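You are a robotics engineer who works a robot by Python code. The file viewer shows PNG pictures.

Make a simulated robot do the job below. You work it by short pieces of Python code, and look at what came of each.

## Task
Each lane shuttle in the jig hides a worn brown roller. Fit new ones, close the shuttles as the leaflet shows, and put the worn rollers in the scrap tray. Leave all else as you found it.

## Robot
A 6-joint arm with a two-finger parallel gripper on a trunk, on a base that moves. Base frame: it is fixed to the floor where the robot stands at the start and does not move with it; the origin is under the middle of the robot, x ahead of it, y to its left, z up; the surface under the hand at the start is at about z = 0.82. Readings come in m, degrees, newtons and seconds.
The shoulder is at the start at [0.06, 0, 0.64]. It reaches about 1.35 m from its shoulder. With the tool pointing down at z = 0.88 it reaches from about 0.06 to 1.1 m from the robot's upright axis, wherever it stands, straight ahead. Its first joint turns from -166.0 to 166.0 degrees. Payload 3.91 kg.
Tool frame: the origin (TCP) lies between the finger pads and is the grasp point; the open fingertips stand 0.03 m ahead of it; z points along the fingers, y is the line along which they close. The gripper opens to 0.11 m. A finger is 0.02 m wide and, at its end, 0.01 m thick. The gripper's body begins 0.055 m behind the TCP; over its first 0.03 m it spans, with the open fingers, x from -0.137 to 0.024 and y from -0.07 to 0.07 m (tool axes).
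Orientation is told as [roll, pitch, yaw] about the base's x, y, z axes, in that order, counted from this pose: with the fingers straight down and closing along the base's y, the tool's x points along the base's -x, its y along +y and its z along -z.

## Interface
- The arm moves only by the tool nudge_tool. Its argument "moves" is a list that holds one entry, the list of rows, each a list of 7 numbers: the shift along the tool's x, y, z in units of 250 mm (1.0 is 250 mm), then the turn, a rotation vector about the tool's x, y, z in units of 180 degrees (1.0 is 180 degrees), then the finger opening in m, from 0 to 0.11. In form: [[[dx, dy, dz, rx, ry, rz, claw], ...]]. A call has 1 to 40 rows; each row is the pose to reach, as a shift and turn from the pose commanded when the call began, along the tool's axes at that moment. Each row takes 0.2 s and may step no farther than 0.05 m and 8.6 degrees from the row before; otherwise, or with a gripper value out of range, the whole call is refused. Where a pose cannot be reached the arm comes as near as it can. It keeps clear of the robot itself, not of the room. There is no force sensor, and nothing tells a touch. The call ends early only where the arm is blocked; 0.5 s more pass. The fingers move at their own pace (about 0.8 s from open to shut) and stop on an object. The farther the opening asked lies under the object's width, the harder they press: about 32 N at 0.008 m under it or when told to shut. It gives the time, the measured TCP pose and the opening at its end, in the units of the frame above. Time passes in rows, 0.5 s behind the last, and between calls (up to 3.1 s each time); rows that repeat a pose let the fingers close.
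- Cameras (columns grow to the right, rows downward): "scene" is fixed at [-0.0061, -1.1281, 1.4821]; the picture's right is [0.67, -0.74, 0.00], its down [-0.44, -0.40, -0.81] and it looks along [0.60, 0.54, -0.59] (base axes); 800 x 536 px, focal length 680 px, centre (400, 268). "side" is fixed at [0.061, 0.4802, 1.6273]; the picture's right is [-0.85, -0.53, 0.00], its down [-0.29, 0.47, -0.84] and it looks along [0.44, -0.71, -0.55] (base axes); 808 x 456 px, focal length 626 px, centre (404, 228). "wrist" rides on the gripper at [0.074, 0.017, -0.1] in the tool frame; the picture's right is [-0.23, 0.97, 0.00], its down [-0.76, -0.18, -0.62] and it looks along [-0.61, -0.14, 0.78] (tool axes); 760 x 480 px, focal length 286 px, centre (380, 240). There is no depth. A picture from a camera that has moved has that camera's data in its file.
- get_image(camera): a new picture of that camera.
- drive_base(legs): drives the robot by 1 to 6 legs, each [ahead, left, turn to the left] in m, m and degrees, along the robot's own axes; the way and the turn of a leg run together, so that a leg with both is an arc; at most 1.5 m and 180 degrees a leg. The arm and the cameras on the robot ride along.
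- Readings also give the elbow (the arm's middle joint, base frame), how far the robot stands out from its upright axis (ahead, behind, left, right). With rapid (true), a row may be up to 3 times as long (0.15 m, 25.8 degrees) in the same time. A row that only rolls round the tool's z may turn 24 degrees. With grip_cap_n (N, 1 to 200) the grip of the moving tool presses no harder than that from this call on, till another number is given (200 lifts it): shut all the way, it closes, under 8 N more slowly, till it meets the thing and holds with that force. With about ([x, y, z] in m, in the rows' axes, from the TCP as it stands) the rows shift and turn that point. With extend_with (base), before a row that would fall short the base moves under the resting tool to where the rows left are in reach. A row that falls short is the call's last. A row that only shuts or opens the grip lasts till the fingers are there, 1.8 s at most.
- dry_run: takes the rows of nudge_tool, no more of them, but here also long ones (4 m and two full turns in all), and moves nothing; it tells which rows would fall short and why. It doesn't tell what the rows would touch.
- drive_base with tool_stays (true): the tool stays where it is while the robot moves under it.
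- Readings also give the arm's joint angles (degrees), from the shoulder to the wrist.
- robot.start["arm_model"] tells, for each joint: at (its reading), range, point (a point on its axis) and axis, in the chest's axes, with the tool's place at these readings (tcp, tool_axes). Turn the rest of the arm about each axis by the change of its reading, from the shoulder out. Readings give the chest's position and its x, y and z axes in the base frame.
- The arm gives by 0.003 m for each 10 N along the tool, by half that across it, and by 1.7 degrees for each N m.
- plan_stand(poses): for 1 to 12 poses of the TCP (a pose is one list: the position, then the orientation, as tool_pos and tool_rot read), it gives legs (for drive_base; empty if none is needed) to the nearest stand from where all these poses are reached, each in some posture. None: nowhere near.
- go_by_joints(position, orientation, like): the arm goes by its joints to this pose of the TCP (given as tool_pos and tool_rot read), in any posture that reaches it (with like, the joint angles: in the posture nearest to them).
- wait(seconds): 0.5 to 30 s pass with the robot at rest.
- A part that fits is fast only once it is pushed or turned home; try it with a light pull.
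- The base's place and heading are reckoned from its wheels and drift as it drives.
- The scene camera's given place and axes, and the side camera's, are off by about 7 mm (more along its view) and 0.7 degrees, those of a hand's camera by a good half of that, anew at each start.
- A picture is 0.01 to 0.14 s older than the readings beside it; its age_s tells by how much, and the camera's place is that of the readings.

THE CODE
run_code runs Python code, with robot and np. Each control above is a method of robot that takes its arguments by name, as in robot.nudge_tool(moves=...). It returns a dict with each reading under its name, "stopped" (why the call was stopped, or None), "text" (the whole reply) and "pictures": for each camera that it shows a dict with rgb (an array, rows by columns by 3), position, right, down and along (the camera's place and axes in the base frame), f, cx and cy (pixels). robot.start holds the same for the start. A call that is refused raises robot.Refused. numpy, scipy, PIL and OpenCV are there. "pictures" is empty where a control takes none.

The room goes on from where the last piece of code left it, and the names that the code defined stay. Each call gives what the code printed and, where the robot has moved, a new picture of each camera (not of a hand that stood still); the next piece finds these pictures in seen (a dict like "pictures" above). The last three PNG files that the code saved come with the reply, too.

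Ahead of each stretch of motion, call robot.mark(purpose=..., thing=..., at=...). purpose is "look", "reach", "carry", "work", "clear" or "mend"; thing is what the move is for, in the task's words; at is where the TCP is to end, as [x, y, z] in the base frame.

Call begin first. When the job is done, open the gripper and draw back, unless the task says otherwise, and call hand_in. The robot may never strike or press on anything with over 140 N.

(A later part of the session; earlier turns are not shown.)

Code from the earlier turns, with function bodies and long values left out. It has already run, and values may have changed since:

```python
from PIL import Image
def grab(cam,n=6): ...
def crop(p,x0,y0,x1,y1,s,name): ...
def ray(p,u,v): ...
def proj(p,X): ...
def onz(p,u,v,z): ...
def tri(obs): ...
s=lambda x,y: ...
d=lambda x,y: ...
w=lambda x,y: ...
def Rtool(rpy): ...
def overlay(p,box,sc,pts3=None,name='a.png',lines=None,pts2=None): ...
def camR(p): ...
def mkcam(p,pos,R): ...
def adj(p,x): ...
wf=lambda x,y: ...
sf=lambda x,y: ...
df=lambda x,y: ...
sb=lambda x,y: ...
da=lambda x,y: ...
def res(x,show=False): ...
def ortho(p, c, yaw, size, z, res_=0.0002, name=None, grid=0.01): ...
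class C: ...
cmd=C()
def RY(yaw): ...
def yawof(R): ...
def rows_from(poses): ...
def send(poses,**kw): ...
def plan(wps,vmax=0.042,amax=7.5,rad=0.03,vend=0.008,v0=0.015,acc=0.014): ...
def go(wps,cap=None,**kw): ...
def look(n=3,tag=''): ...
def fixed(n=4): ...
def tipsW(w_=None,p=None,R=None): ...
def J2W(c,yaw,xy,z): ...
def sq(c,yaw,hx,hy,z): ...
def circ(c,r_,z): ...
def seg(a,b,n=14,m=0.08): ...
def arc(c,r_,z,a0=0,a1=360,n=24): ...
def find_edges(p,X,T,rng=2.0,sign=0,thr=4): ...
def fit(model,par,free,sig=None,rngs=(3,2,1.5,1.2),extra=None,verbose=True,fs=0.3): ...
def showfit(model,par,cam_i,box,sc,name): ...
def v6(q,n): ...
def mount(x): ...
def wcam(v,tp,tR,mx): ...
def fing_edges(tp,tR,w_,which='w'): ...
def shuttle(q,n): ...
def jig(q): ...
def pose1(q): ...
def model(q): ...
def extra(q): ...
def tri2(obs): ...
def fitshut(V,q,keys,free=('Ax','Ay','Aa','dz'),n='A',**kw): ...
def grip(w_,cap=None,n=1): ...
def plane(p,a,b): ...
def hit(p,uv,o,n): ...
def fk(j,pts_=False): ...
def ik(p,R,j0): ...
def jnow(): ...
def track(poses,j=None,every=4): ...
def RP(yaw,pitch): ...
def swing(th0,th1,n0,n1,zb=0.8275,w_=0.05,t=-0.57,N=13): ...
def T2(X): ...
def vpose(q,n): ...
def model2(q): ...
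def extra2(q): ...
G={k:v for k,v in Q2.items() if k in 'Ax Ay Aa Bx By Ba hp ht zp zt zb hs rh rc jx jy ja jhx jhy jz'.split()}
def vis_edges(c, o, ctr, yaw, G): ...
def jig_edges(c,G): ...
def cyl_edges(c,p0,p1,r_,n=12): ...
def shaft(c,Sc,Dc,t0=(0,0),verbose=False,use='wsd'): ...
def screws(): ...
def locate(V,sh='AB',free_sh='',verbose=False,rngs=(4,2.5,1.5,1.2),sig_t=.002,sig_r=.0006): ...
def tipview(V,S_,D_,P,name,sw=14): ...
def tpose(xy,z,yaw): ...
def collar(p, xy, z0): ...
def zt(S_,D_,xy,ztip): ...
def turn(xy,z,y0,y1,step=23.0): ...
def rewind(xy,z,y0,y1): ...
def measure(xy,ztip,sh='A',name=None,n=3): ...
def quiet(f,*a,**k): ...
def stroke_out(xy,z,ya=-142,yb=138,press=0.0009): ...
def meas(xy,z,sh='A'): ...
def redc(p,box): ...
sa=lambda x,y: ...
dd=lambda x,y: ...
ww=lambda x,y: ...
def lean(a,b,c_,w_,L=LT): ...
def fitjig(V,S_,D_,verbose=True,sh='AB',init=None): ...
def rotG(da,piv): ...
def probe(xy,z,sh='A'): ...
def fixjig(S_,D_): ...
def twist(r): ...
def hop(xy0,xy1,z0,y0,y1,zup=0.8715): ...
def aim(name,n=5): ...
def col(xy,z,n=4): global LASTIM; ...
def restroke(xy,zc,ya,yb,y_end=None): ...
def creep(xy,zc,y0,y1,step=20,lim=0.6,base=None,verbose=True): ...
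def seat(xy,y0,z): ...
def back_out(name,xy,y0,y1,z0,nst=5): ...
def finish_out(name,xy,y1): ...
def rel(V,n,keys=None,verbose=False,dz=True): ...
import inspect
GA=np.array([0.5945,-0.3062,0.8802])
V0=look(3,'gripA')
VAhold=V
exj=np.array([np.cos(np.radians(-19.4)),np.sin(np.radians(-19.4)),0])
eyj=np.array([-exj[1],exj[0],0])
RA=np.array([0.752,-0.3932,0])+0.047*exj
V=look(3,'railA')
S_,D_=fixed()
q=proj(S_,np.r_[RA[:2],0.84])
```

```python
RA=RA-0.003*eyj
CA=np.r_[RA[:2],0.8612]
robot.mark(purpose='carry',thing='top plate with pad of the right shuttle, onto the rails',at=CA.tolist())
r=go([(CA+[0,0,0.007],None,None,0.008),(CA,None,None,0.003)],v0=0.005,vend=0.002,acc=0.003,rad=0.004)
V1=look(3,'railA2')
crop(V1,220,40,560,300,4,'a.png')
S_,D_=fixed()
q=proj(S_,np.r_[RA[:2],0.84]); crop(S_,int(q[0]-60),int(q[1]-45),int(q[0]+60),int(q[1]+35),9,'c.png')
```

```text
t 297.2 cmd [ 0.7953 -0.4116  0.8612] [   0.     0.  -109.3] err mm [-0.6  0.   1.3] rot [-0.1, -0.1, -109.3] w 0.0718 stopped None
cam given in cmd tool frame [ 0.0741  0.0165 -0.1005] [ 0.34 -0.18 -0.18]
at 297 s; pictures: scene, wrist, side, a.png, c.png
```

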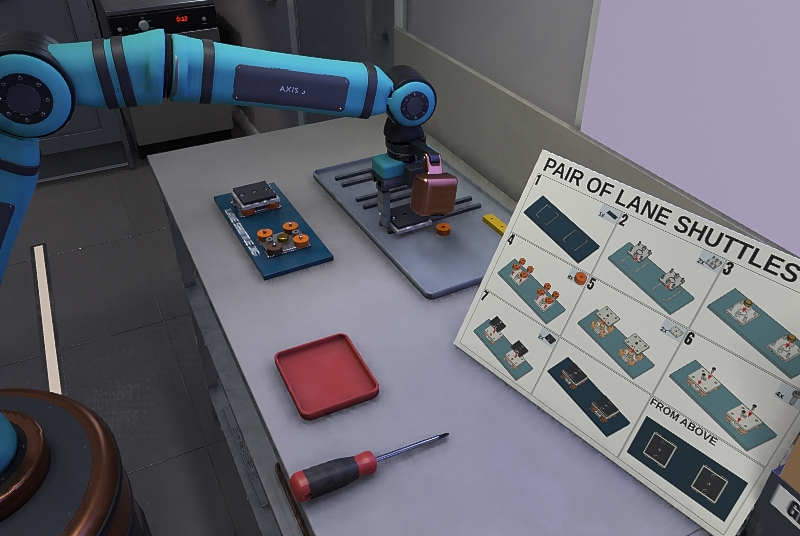

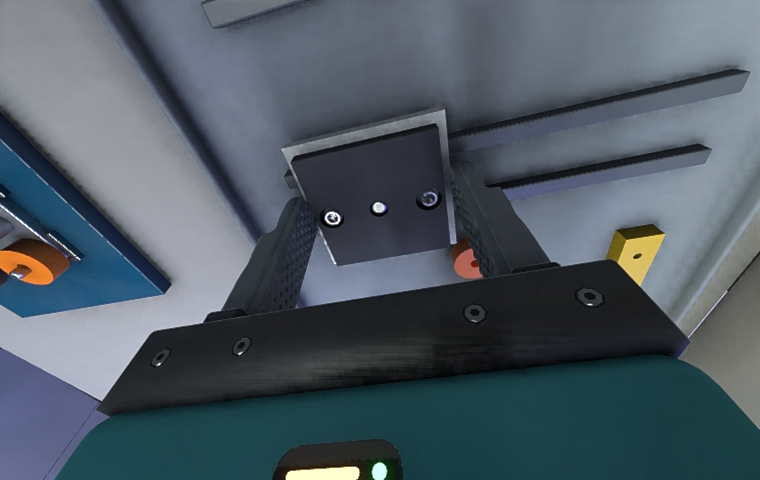

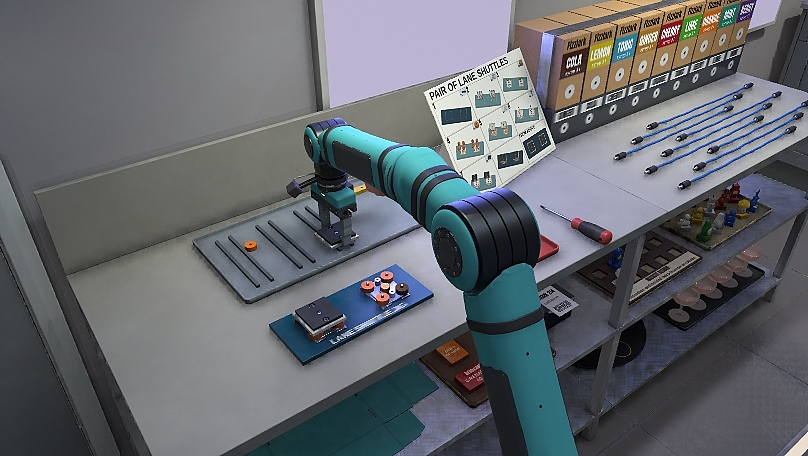

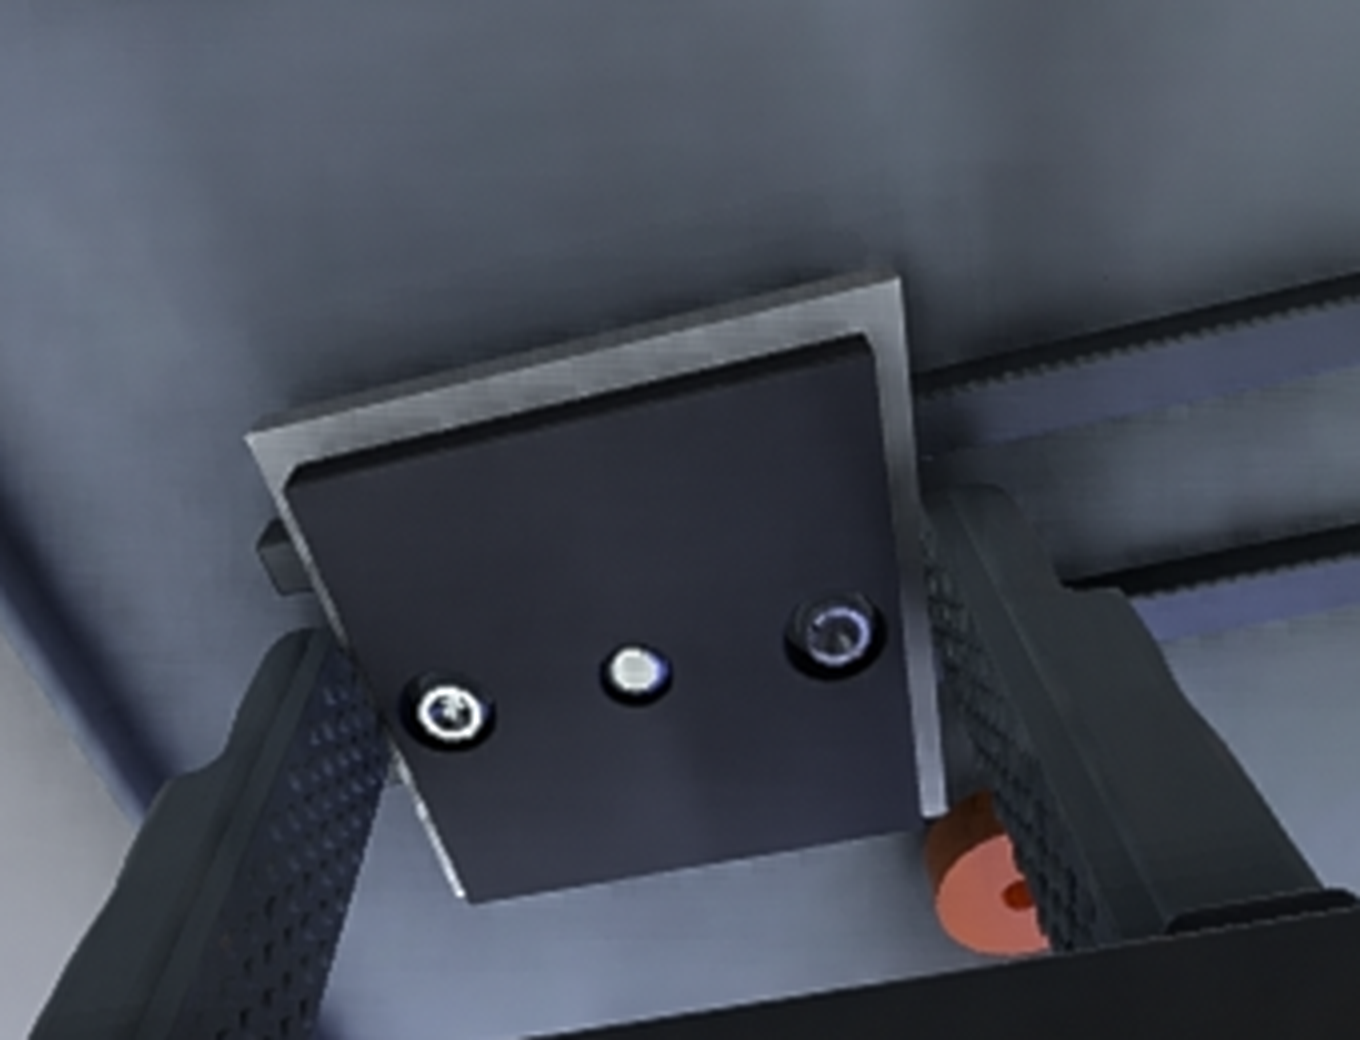

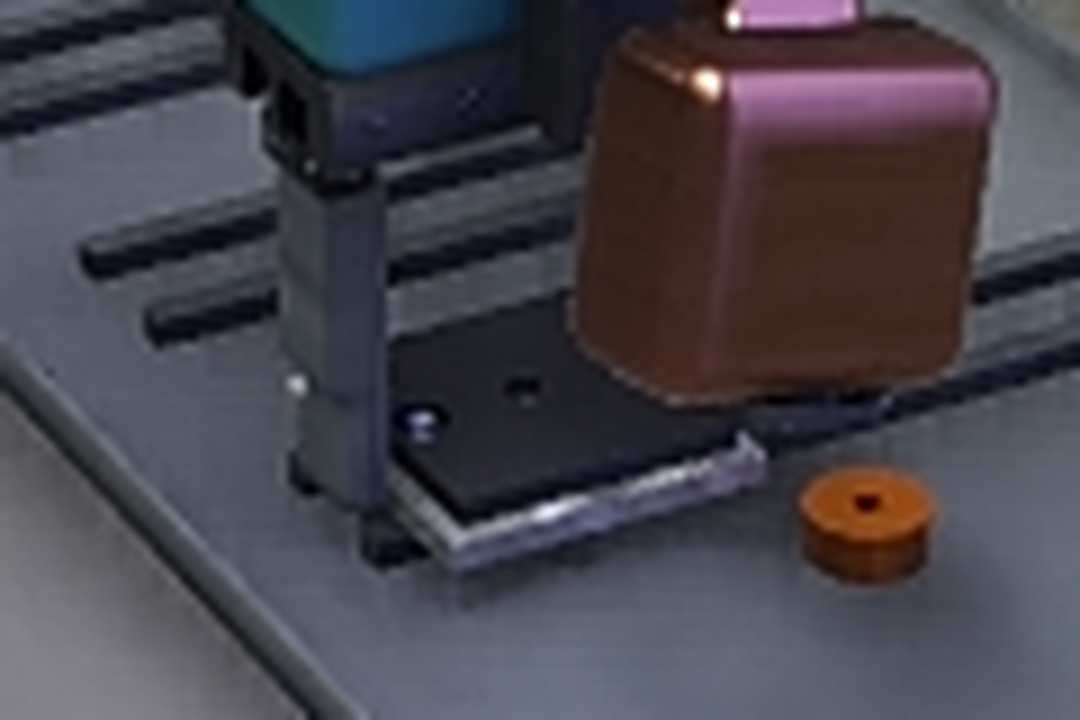

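```python
def railsfit(Vs,c0,z0=0.830,xr=(0.075,0.14)):
    q=dict(y=0.,s=0.016,w=0.0038,z=z0,a=-19.4,xe=0.154)
    def m(q):
        o=[]
        for V_ in Vs:
            for sg in(1,-1):
                for e in(1,-1):
                    P=J2W(c0,q['a'],[[xr[0],q['y']+sg*q['s']+e*q['w']],[xr[1],q['y']+sg*q['s']+e*q['w']]],q['z'])
                    o.append((V_,*seg(P[0],P[1],10)))
                P=J2W(c0,q['a'],[[q['xe'],q['y']+sg*q['s']-0.002],[q['xe'],q['y']+sg*q['s']+0.002]],q['z'])
                o.append((V_,*seg(P[0],P[1],3)))
        return o
    return m,q
m,q=railsfit([V,V1],RA)
o=fit(m,q,['y','s','w','z','a','xe'],rngs=(2.5,2,1.5,1.2))
showfit(m,o,V1,(480,40,760,220),5,'a.png')
def cover_at(V,c,yaw,zb):
    """cover pose (x,y,angle,z of the plate's underside) as this picture shows it"""
    G0=dict(G); G0.update(Cx=c[0],Cy=c[1],Ca=yaw); q=dict(G0); q['dz']=zb-G['zb']
    def m(q):
        q=dict(q)
        for k in('zp','zt','zb'): q[k]=G0[k]+q['dz']
        o=shuttle(q,'C'); return [(V,*e) for e in vis_edges(V,o,(G0['Cx'],G0['Cy']),G0['Ca'],G0)]
    o=fit(m,q,['Cx','Cy','Ca','dz'],rngs=(4,3,2,1.5,1.2),verbose=False); o['_m']=m
    P=np.array([o['Cx'],o['Cy'],G['zb']+o['dz']])
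    print('cover',P.round(4),round(o['Ca'],2),'in tool mm',(V['tR'].T@(P-V['tp'])*1000).round(2),'dyaw',round(o['Ca']-90-yawof(V['tR'])[2],2),'n',sum(E[2].sum() for E in o['_E']))
    return P,o['Ca']
cover_at(VAhold,GA,-19,0.860); cover_at(V,V['tp'],-19.5,0.850); cover_at(V1,CA,-19.5,0.829)
```

```text
n 83 med px 0.228447542843274
{'y': (-0.01339, 0.0007), 's': (0.01897, 0.00016), 'w': (0.00455, 5e-05), 'z': (0.80205, 0.00136), 'a': (-19.58653, 0.09708), 'xe': (0.18271, 0.00144)}
cover [ 0.5944 -0.3065  0.86  ] -19.07 in tool mm [-0.36  0.03 32.21] dyaw -0.27 n 84
cover [ 0.7963 -0.4092  0.8497] -19.58 in tool mm [-0.38  0.06 32.25] dyaw -0.28 n 83
cover [ 0.7952 -0.4121  0.8289] -19.56 in tool mm [-0.45  0.05 32.3 ] dyaw -0.26 n 84
at 297 s; pictures: a.png
```

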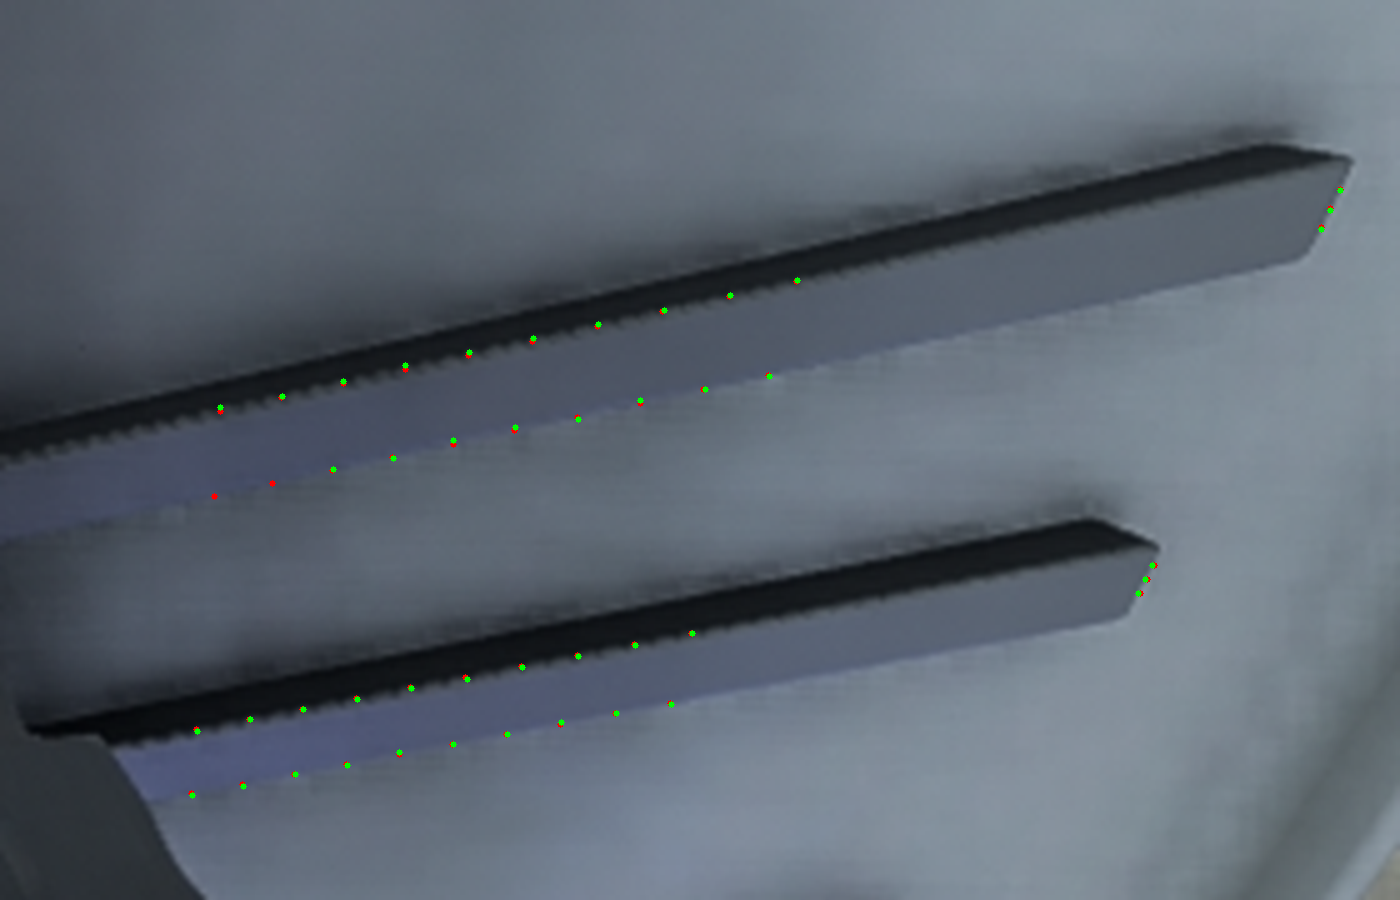

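```python
S_,D_=fixed(6)
qr=dict(x=0.5945,y=-0.3060,a=-19.0,hx=0.024,hy=0.024,r=0.0122,z=0.8485)
def rollers(q):
    return [J2W((q['x'],q['y']),q['a'],[sx*q['hx'],sy*q['hy']],q['z'])[0] for sx,sy in((-1,-1),(1,-1),(1,1),(-1,1))]
def m(q):
    return [(c,*arc(P,q['r'],q['z'],n=20)) for c in(S_,D_) for P in rollers(q)]
o=fit(m,qr,['x','y','a','hx','hy','r','z'],rngs=(2,1.5,1.2,1))
q=proj(S_,np.array([0.5945,-0.3062,0.85])); showfit(m,o,S_,(int(q[0]-40),int(q[1]-30),int(q[0]+40),int(q[1]+30)),12,'a.png')
q=proj(D_,np.array([0.5945,-0.3062,0.85])); showfit(m,o,D_,(int(q[0]-40),int(q[1]-30),int(q[0]+40),int(q[1]+30)),12,'b.png')
print(np.array(rollers(o)))
QR=o
crop(V,0,120,140,310,7,'c.png')
```

```text
n 155 med px 0.10579041856571435
{'x': (0.59445, 0.00011), 'y': (-0.30499, 0.0001), 'a': (-18.75469, 0.16833), 'hx': (0.0237, 9e-05), 'hy': (0.02355, 0.0001), 'r': (0.01291, 7e-05), 'z': (0.84886, 9e-05)}
[[ 0.5644 -0.3197  0.8489]
 [ 0.6093 -0.3349  0.8489]
 [ 0.6245 -0.2903  0.8489]
 [ 0.5796 -0.2751  0.8489]]
at 297 s; pictures: a.png, b.png, c.png
```

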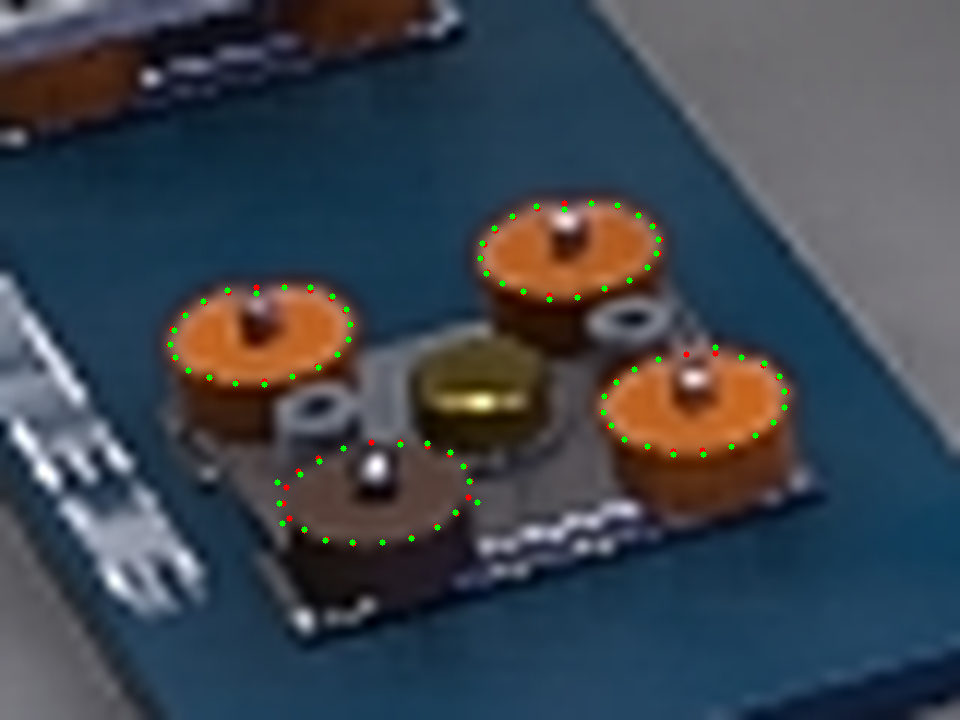

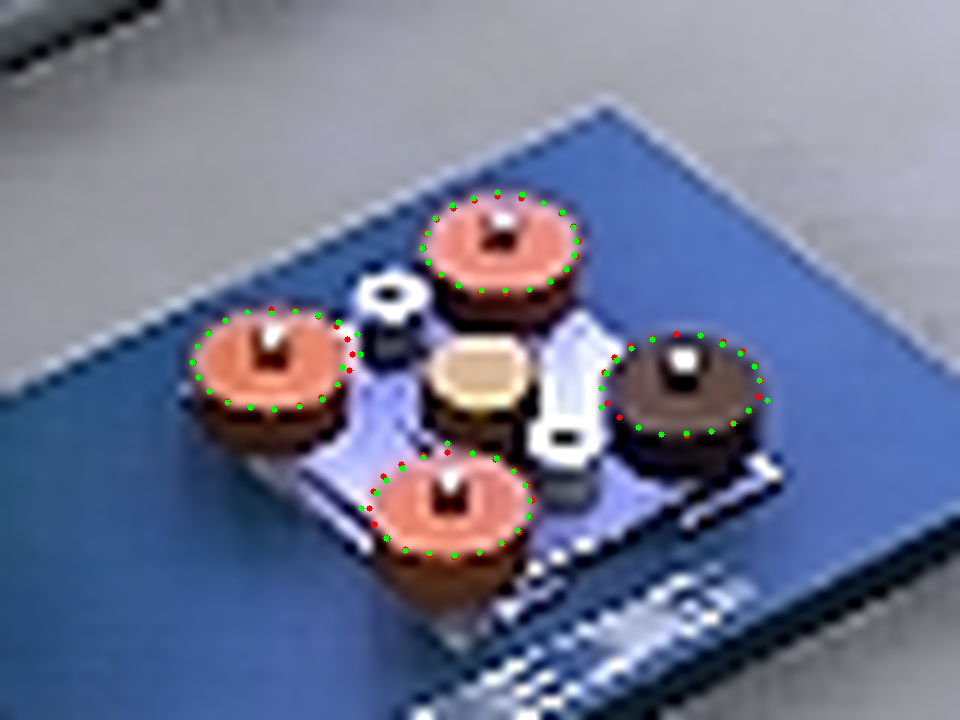

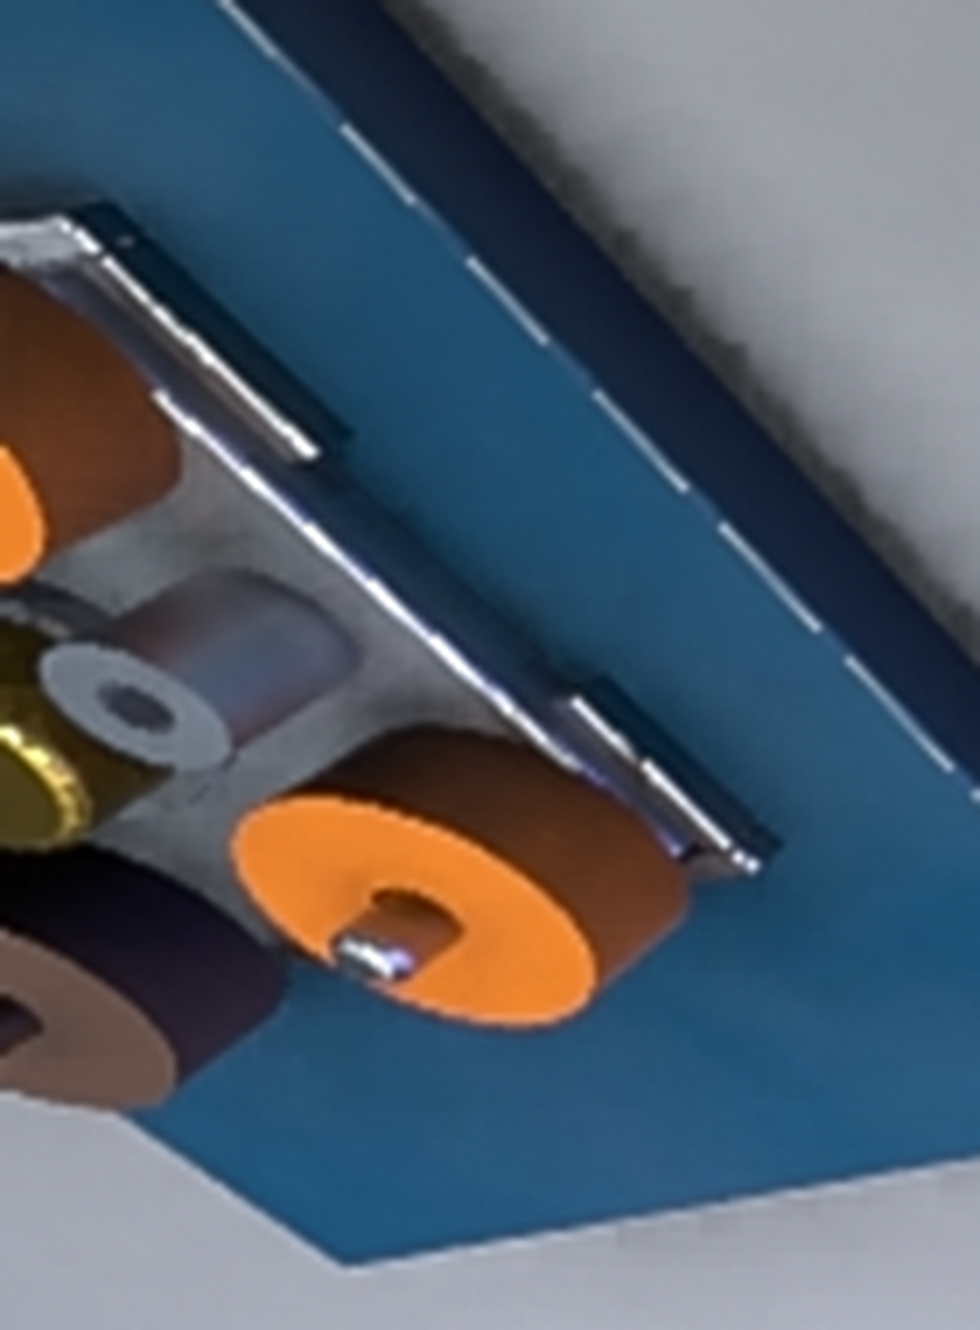

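```python
WA=np.array([0.5644,-0.3205,0.871])
robot.mark(purpose='clear',thing='top plate with pad, left on the rails',at=(CA+[0,0,0.03]).tolist())
r=send([(CA+[0,0,0.0015],cmd.R.copy(),0.080),(CA+[0,0,0.003],cmd.R.copy(),0.086)])
V=look(2,'relA'); cA=cover_at(V,CA,-19.5,0.831)
robot.mark(purpose='reach',thing='worn brown roller of the right shuttle',at=WA.tolist())
r=go([(CA+[0,0,0.028],None,0.086,0.02),(np.r_[CA[:2]-0.05*exj[:2],0.912],None,0.075),(np.r_[WA[:2]+0.03*exj[:2],0.912],-109.0,0.04),(np.r_[WA[:2],0.892],None,0.037,0.02)],v0=0.008,vend=0.006,rad=0.02)
V=look(3,'overWA')
crop(V,240,40,560,280,4.5,'a.png')
S_,D_=fixed()
q=proj(S_,np.r_[RA[:2],0.84]); crop(S_,int(q[0]-60),int(q[1]-45),int(q[0]+60),int(q[1]+35),9,'c.png')
```

```text
t 298.0 cmd [ 0.7953 -0.4116  0.8642] [   0.     0.  -109.3] err mm [ 0.2 -0.2 -0.1] rot [-0.4, -0.2, -109.2] w 0.0857 stopped None
cam given in cmd tool frame [ 0.0743  0.0164 -0.1   ] [ 0.34 -0.04 -0.13]
cover [ 0.7948 -0.4118  0.8305] -19.54 in tool mm [-0.27 -0.44 33.73] dyaw -0.24 n 84
t 300.6 cmd [ 0.5644 -0.3205  0.892 ] [   0.    0. -109.] err mm [-0.6  0.1 -0.7] rot [0.0, -0.3, -109.1] w 0.0385 stopped None
cam given in cmd tool frame [ 0.0749  0.0161 -0.0983] [ 0.1  -0.23  0.06]
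at 301 s; pictures: scene, wrist, side, a.png, c.png
```

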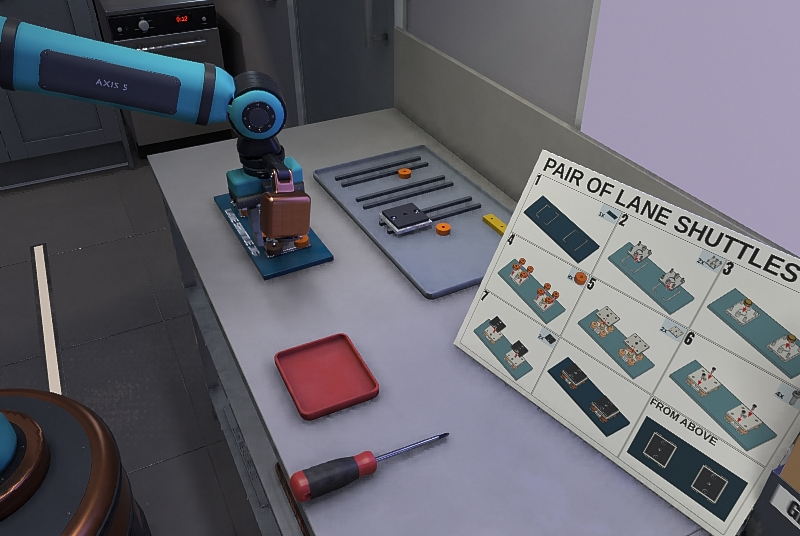

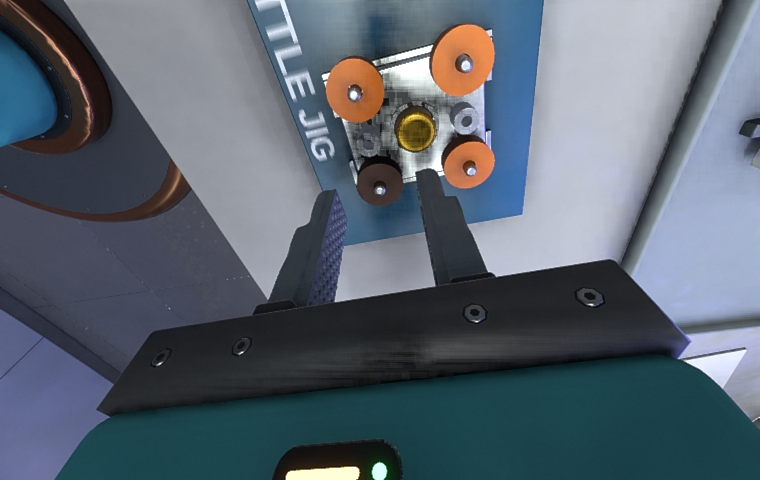

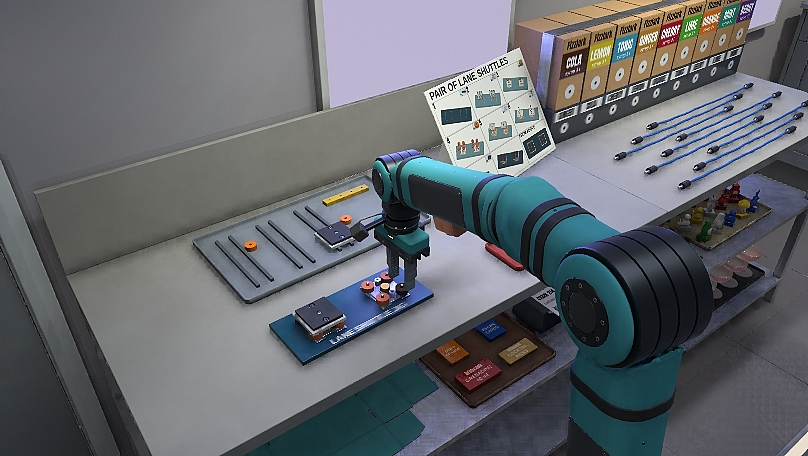

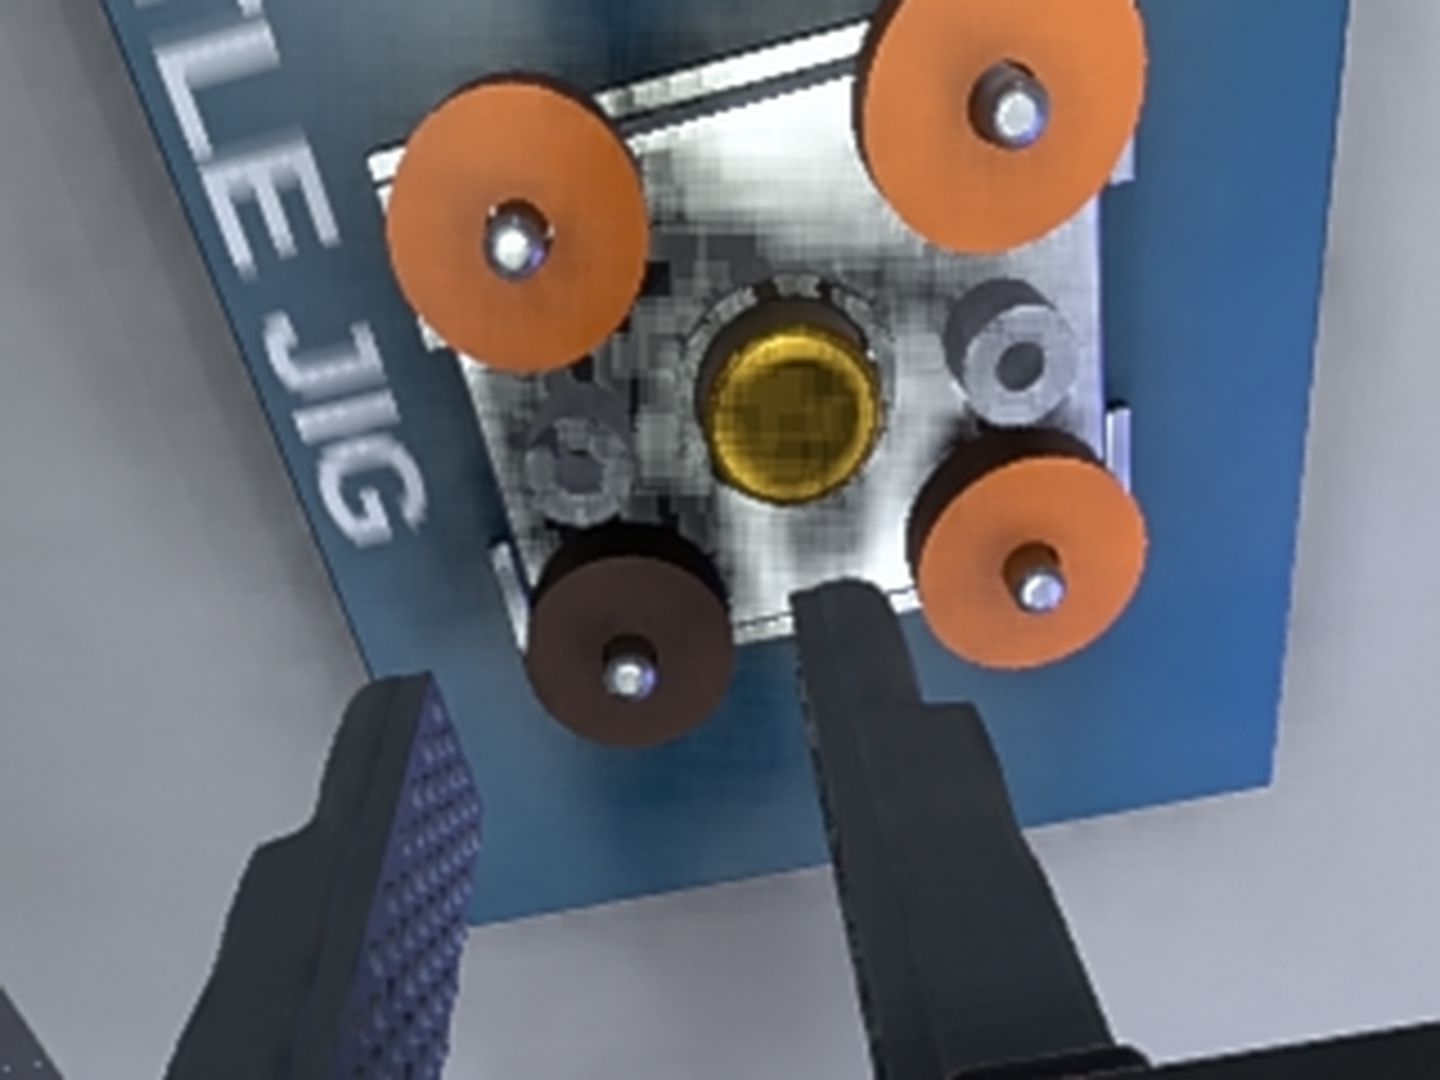

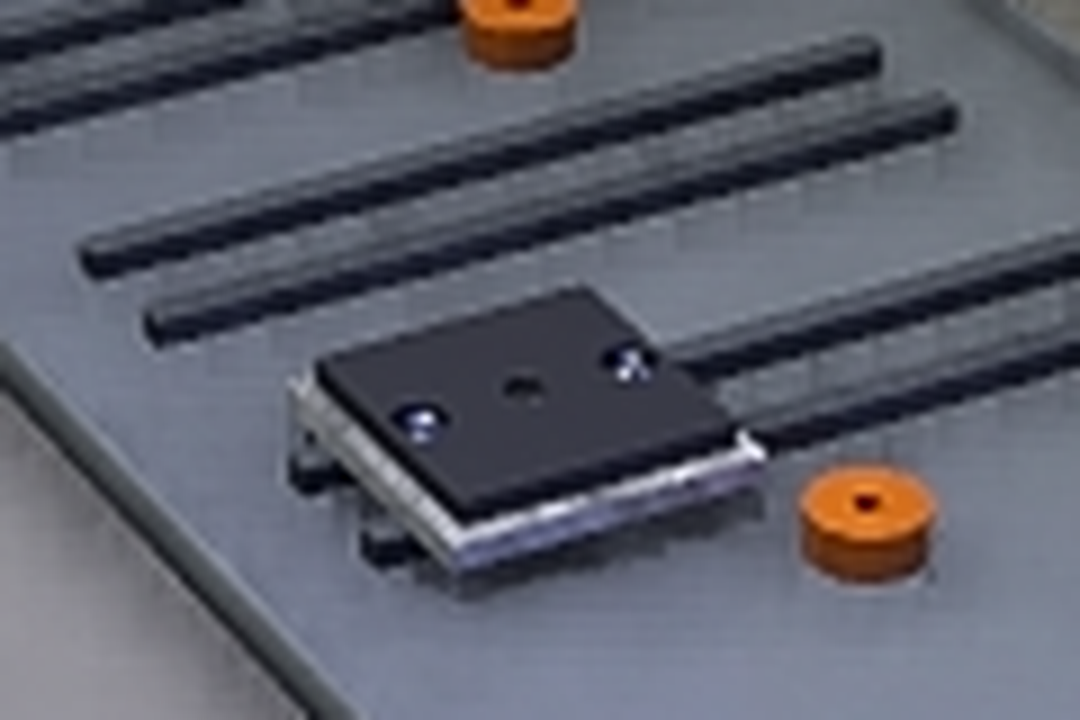

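```python
CORN=((-1,-1),(1,-1),(1,1),(-1,1))
def fitroll(V,c,a=-19.0,which=(0,1,2,3),z=0.8485,r=0.0129,show=None,arcs=None):
    q=dict(x=c[0],y=c[1],a=a,r=r,z=z,hx=0.0236,hy=0.0236)
    def m(q):
        P=rollers(q); return [(V,*arc(P[i],q['r'],q['z'],*(arcs or {}).get(i,(0,360)),n=28)) for i in which]
    o=fit(m,q,['x','y','a','z'],rngs=(4,3,2),verbose=False)
    o=fit(m,o,['x','y','a','r','z'],rngs=(1.5,1.2))
    if show: showfit(m,o,V,*show)
    return o
def fitcirc(V,c,r,z,free=('x','y'),a0=0,a1=360,n=28,rngs=(2,1.5,1.2),sign=0):
    q=dict(x=c[0],y=c[1],r=r,z=z)
    m=lambda q:[(V,*arc((q['x'],q['y']),q['r'],q['z'],a0,a1,n=n),sign)]
    o=fit(m,q,list(free),rngs=rngs,verbose=False); o['_m']=m; o['n']=int(o['_E'][0][2].sum())
    return o
o=fitroll(V,(0.5945,-0.306),show=((300,10,520,220),5,'a.png'))
for P in rollers(o):
    c=fitcirc(V,P,o['r'],o['z'],('x','y','r'))
    print(P.round(4),np.round([c['x'],c['y'],c['r']],4),c['n'])
ortho(V,(o['x'],o['y']),o['a'],(0.09,0.09),o['z'],0.00008,'b.png',grid=0.0236)
ortho(V,(o['x'],o['y']),o['a'],(0.09,0.09),o['z']+0.006,0.00008,'c.png',grid=0.0236)
OA=o
```

```text
n 109 med px 0.19584595763750132
{'x': (0.59452, 3e-05), 'y': (-0.30645, 4e-05), 'a': (-18.59585, 0.04176), 'r': (0.0128, 2e-05), 'z': (0.84883, 0.00011)}
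[ 0.5646 -0.3213  0.8488] [ 0.5644 -0.3212  0.0127] 27
[ 0.6094 -0.3363  0.8488] [ 0.6094 -0.3364  0.0128] 27
[ 0.6244 -0.2916  0.8488] [ 0.6244 -0.2916  0.0128] 28
[ 0.5797 -0.2766  0.8488] [ 0.5798 -0.2766  0.0128] 26
at 301 s; pictures: a.png, b.png, c.png
```

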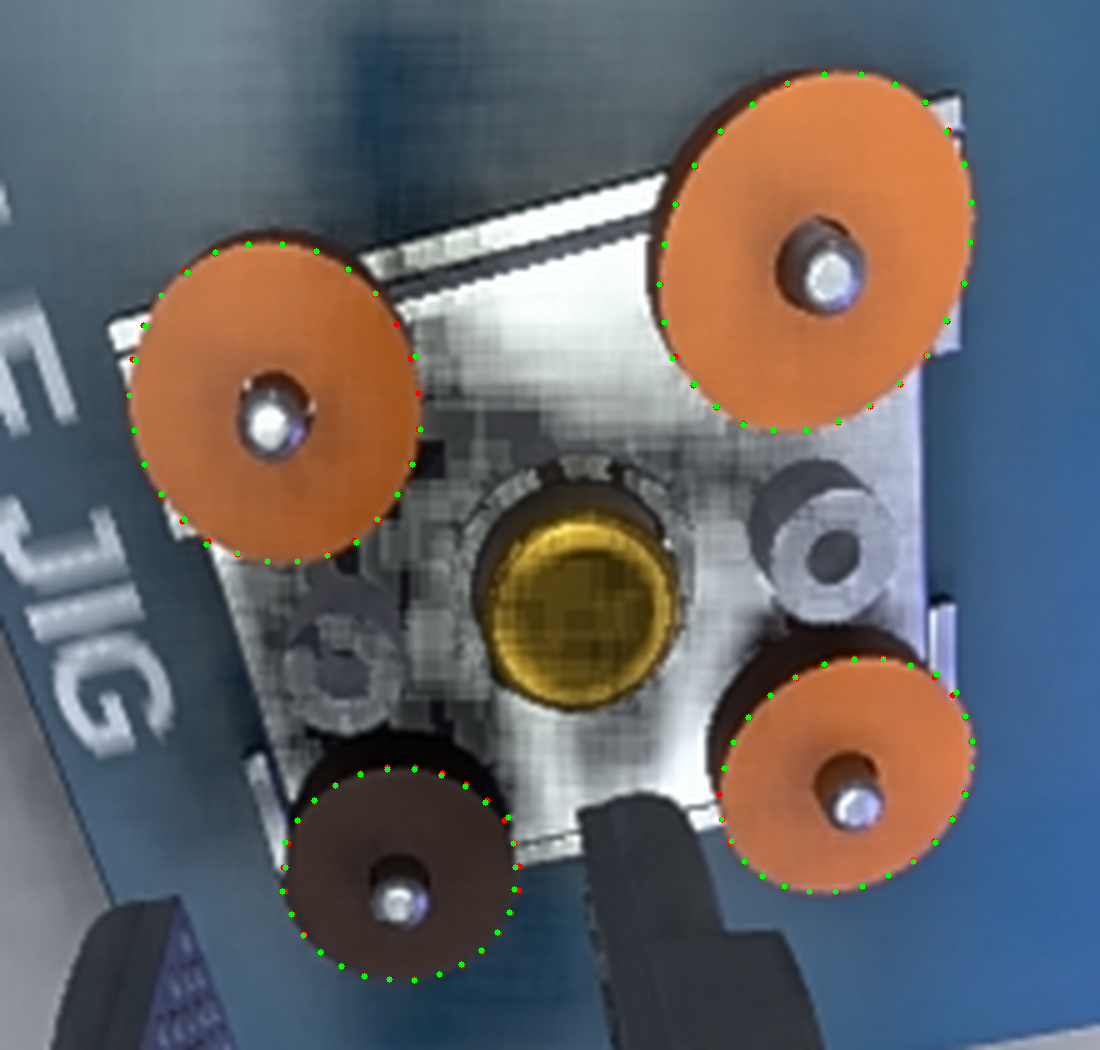

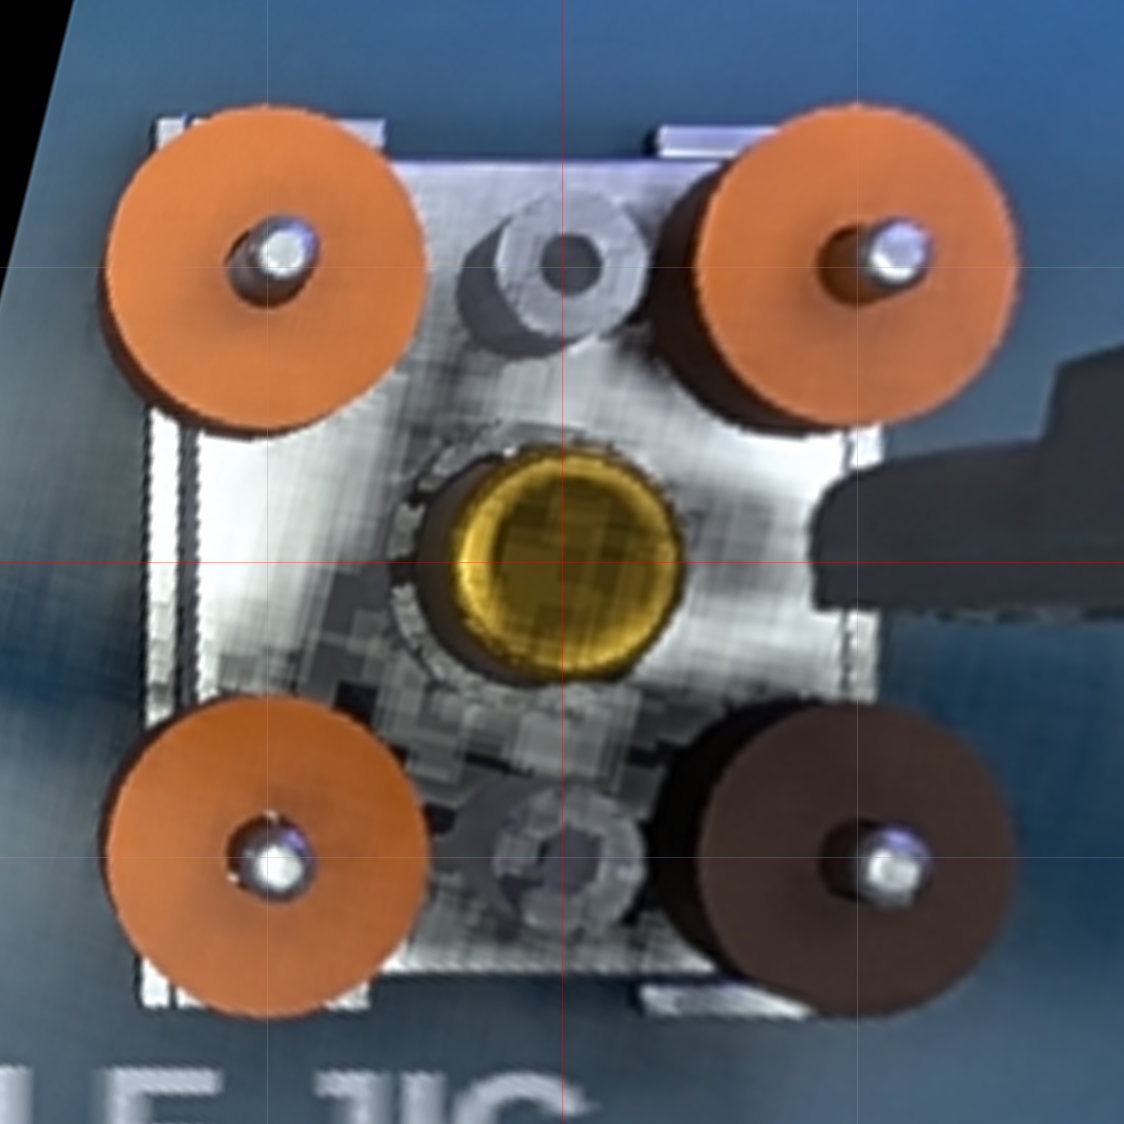

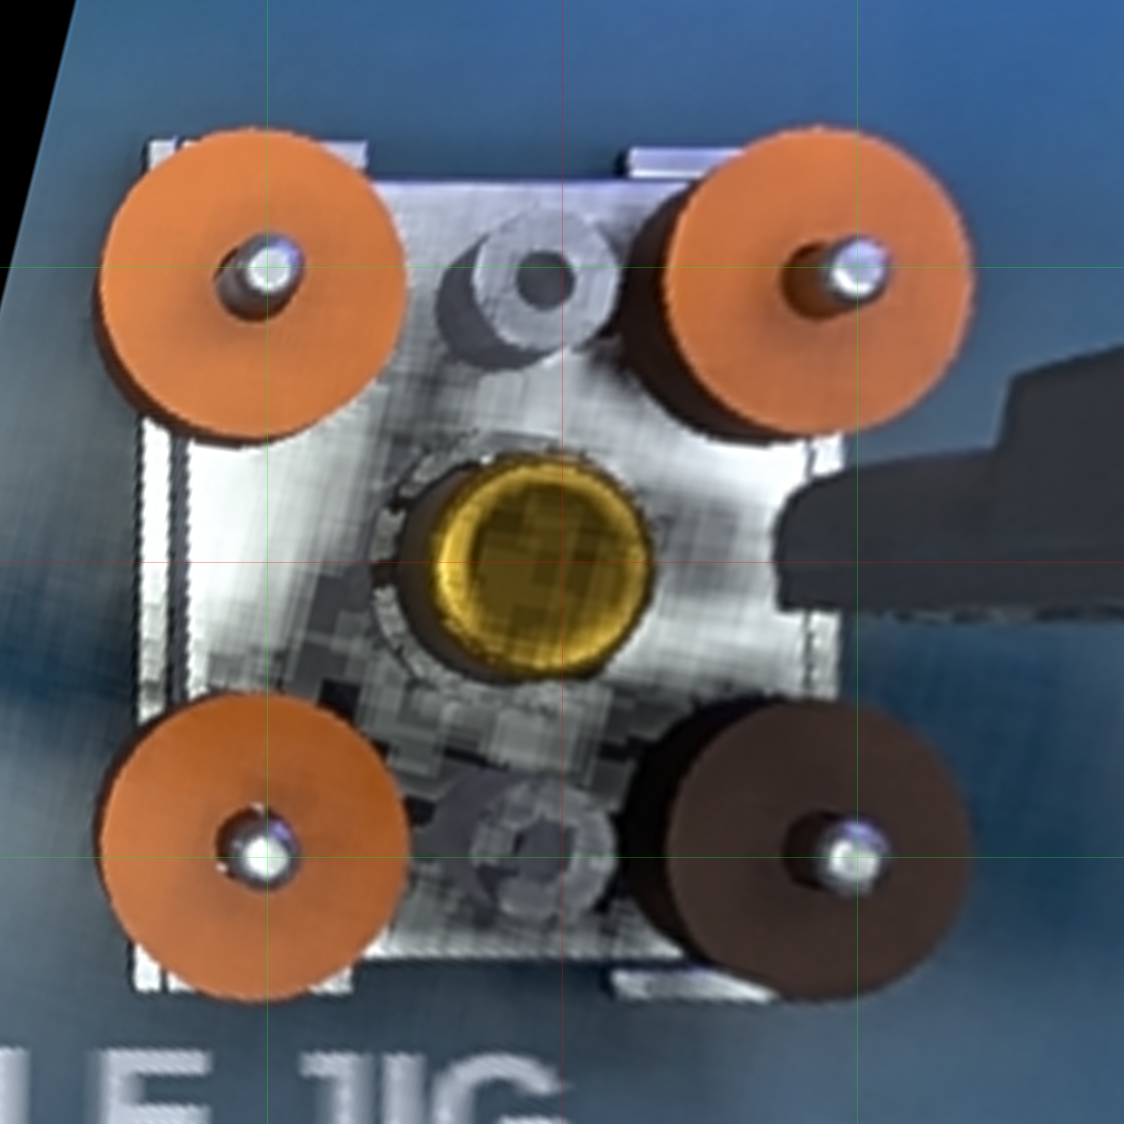

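```python
WA=np.array([0.5645,-0.3212,0.8712])
r=go([(WA,None,0.037)],vmax=0.01,v0=0.007,vend=0.003,acc=0.004)
V=look(2,'atWA'); o=fitroll(V,(0.5945,-0.3064),which=(0,2,3),a=-18.6)
print(np.array(rollers(o)))
r=grip(0.0,cap=15)
V=look(2,'gripWA'); o2=fitroll(V,(0.5945,-0.3064),which=(0,2,3),a=-18.6)
SC=np.array([0.429,-0.591,0.0])
robot.mark(purpose='carry',thing='worn brown roller of the right shuttle, to the scrap tray',at=[0.42,-0.575,0.86])
r=go([(WA+[0,0,0.024],None,None)],vmax=0.007,v0=0.002,vend=0.006,acc=0.002)
V=look(3,'liftWA')
crop(V,240,20,560,260,4.5,'a.png')
S_,D_=fixed()
q=proj(S_,np.array([0.5945,-0.3062,0.85])); crop(S_,int(q[0]-50),int(q[1]-40),int(q[0]+50),int(q[1]+35),10,'b.png')
ortho(S_,SC,-19.4,(0.18,0.18),0.835,0.0002,'c.png')
```

```text
t 301.7 cmd [ 0.5645 -0.3212  0.8712] [   0.    0. -109.] err mm [0.4 1.  0.7] rot [-0.2, 0.1, -109.0] w 0.0366 stopped None
cam given in cmd tool frame [ 0.0745  0.0172 -0.1   ] [ 0.23 -0.13 -0.01]
n 82 med px 0.1878984522078919
{'x': (0.59393, 3e-05), 'y': (-0.30659, 4e-05), 'a': (-18.71606, 0.04417), 'r': (0.01282, 2e-05), 'z': (0.84771, 0.0001)}
[[ 0.564  -0.3214  0.8477]
 [ 0.6087 -0.3365  0.8477]
 [ 0.6239 -0.2918  0.8477]
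 [ 0.5791 -0.2767  0.8477]]
t 303.0 cmd [ 0.5645 -0.3212  0.8712] [   0.    0. -109.] err mm [0.2 0.7 0.4] rot [0.0, -0.1, -109.1] w 0.0253 stopped None
cam given in cmd tool frame [ 0.0742  0.017  -0.0996] [ 0.1  -0.21 -0.01]
n 78 med px 0.20714370030597487
{'x': (0.59427, 3e-05), 'y': (-0.30646, 4e-05), 'a': (-18.24862, 0.05141), 'r': (0.01282, 2e-05), 'z': (0.84796, 0.0001)}
t 304.3 cmd [ 0.5645 -0.3212  0.8952] [   0.    0. -109.] err mm [-0.1  0.9 -0.1] rot [-0.1, -0.1, -109.1] w 0.0253 stopped None
cam given in cmd tool frame [ 0.0741  0.0171 -0.0997] [ 0.16 -0.22 -0.01]
at 304 s; pictures: scene, wrist, side, a.png, b.png, c.png
```

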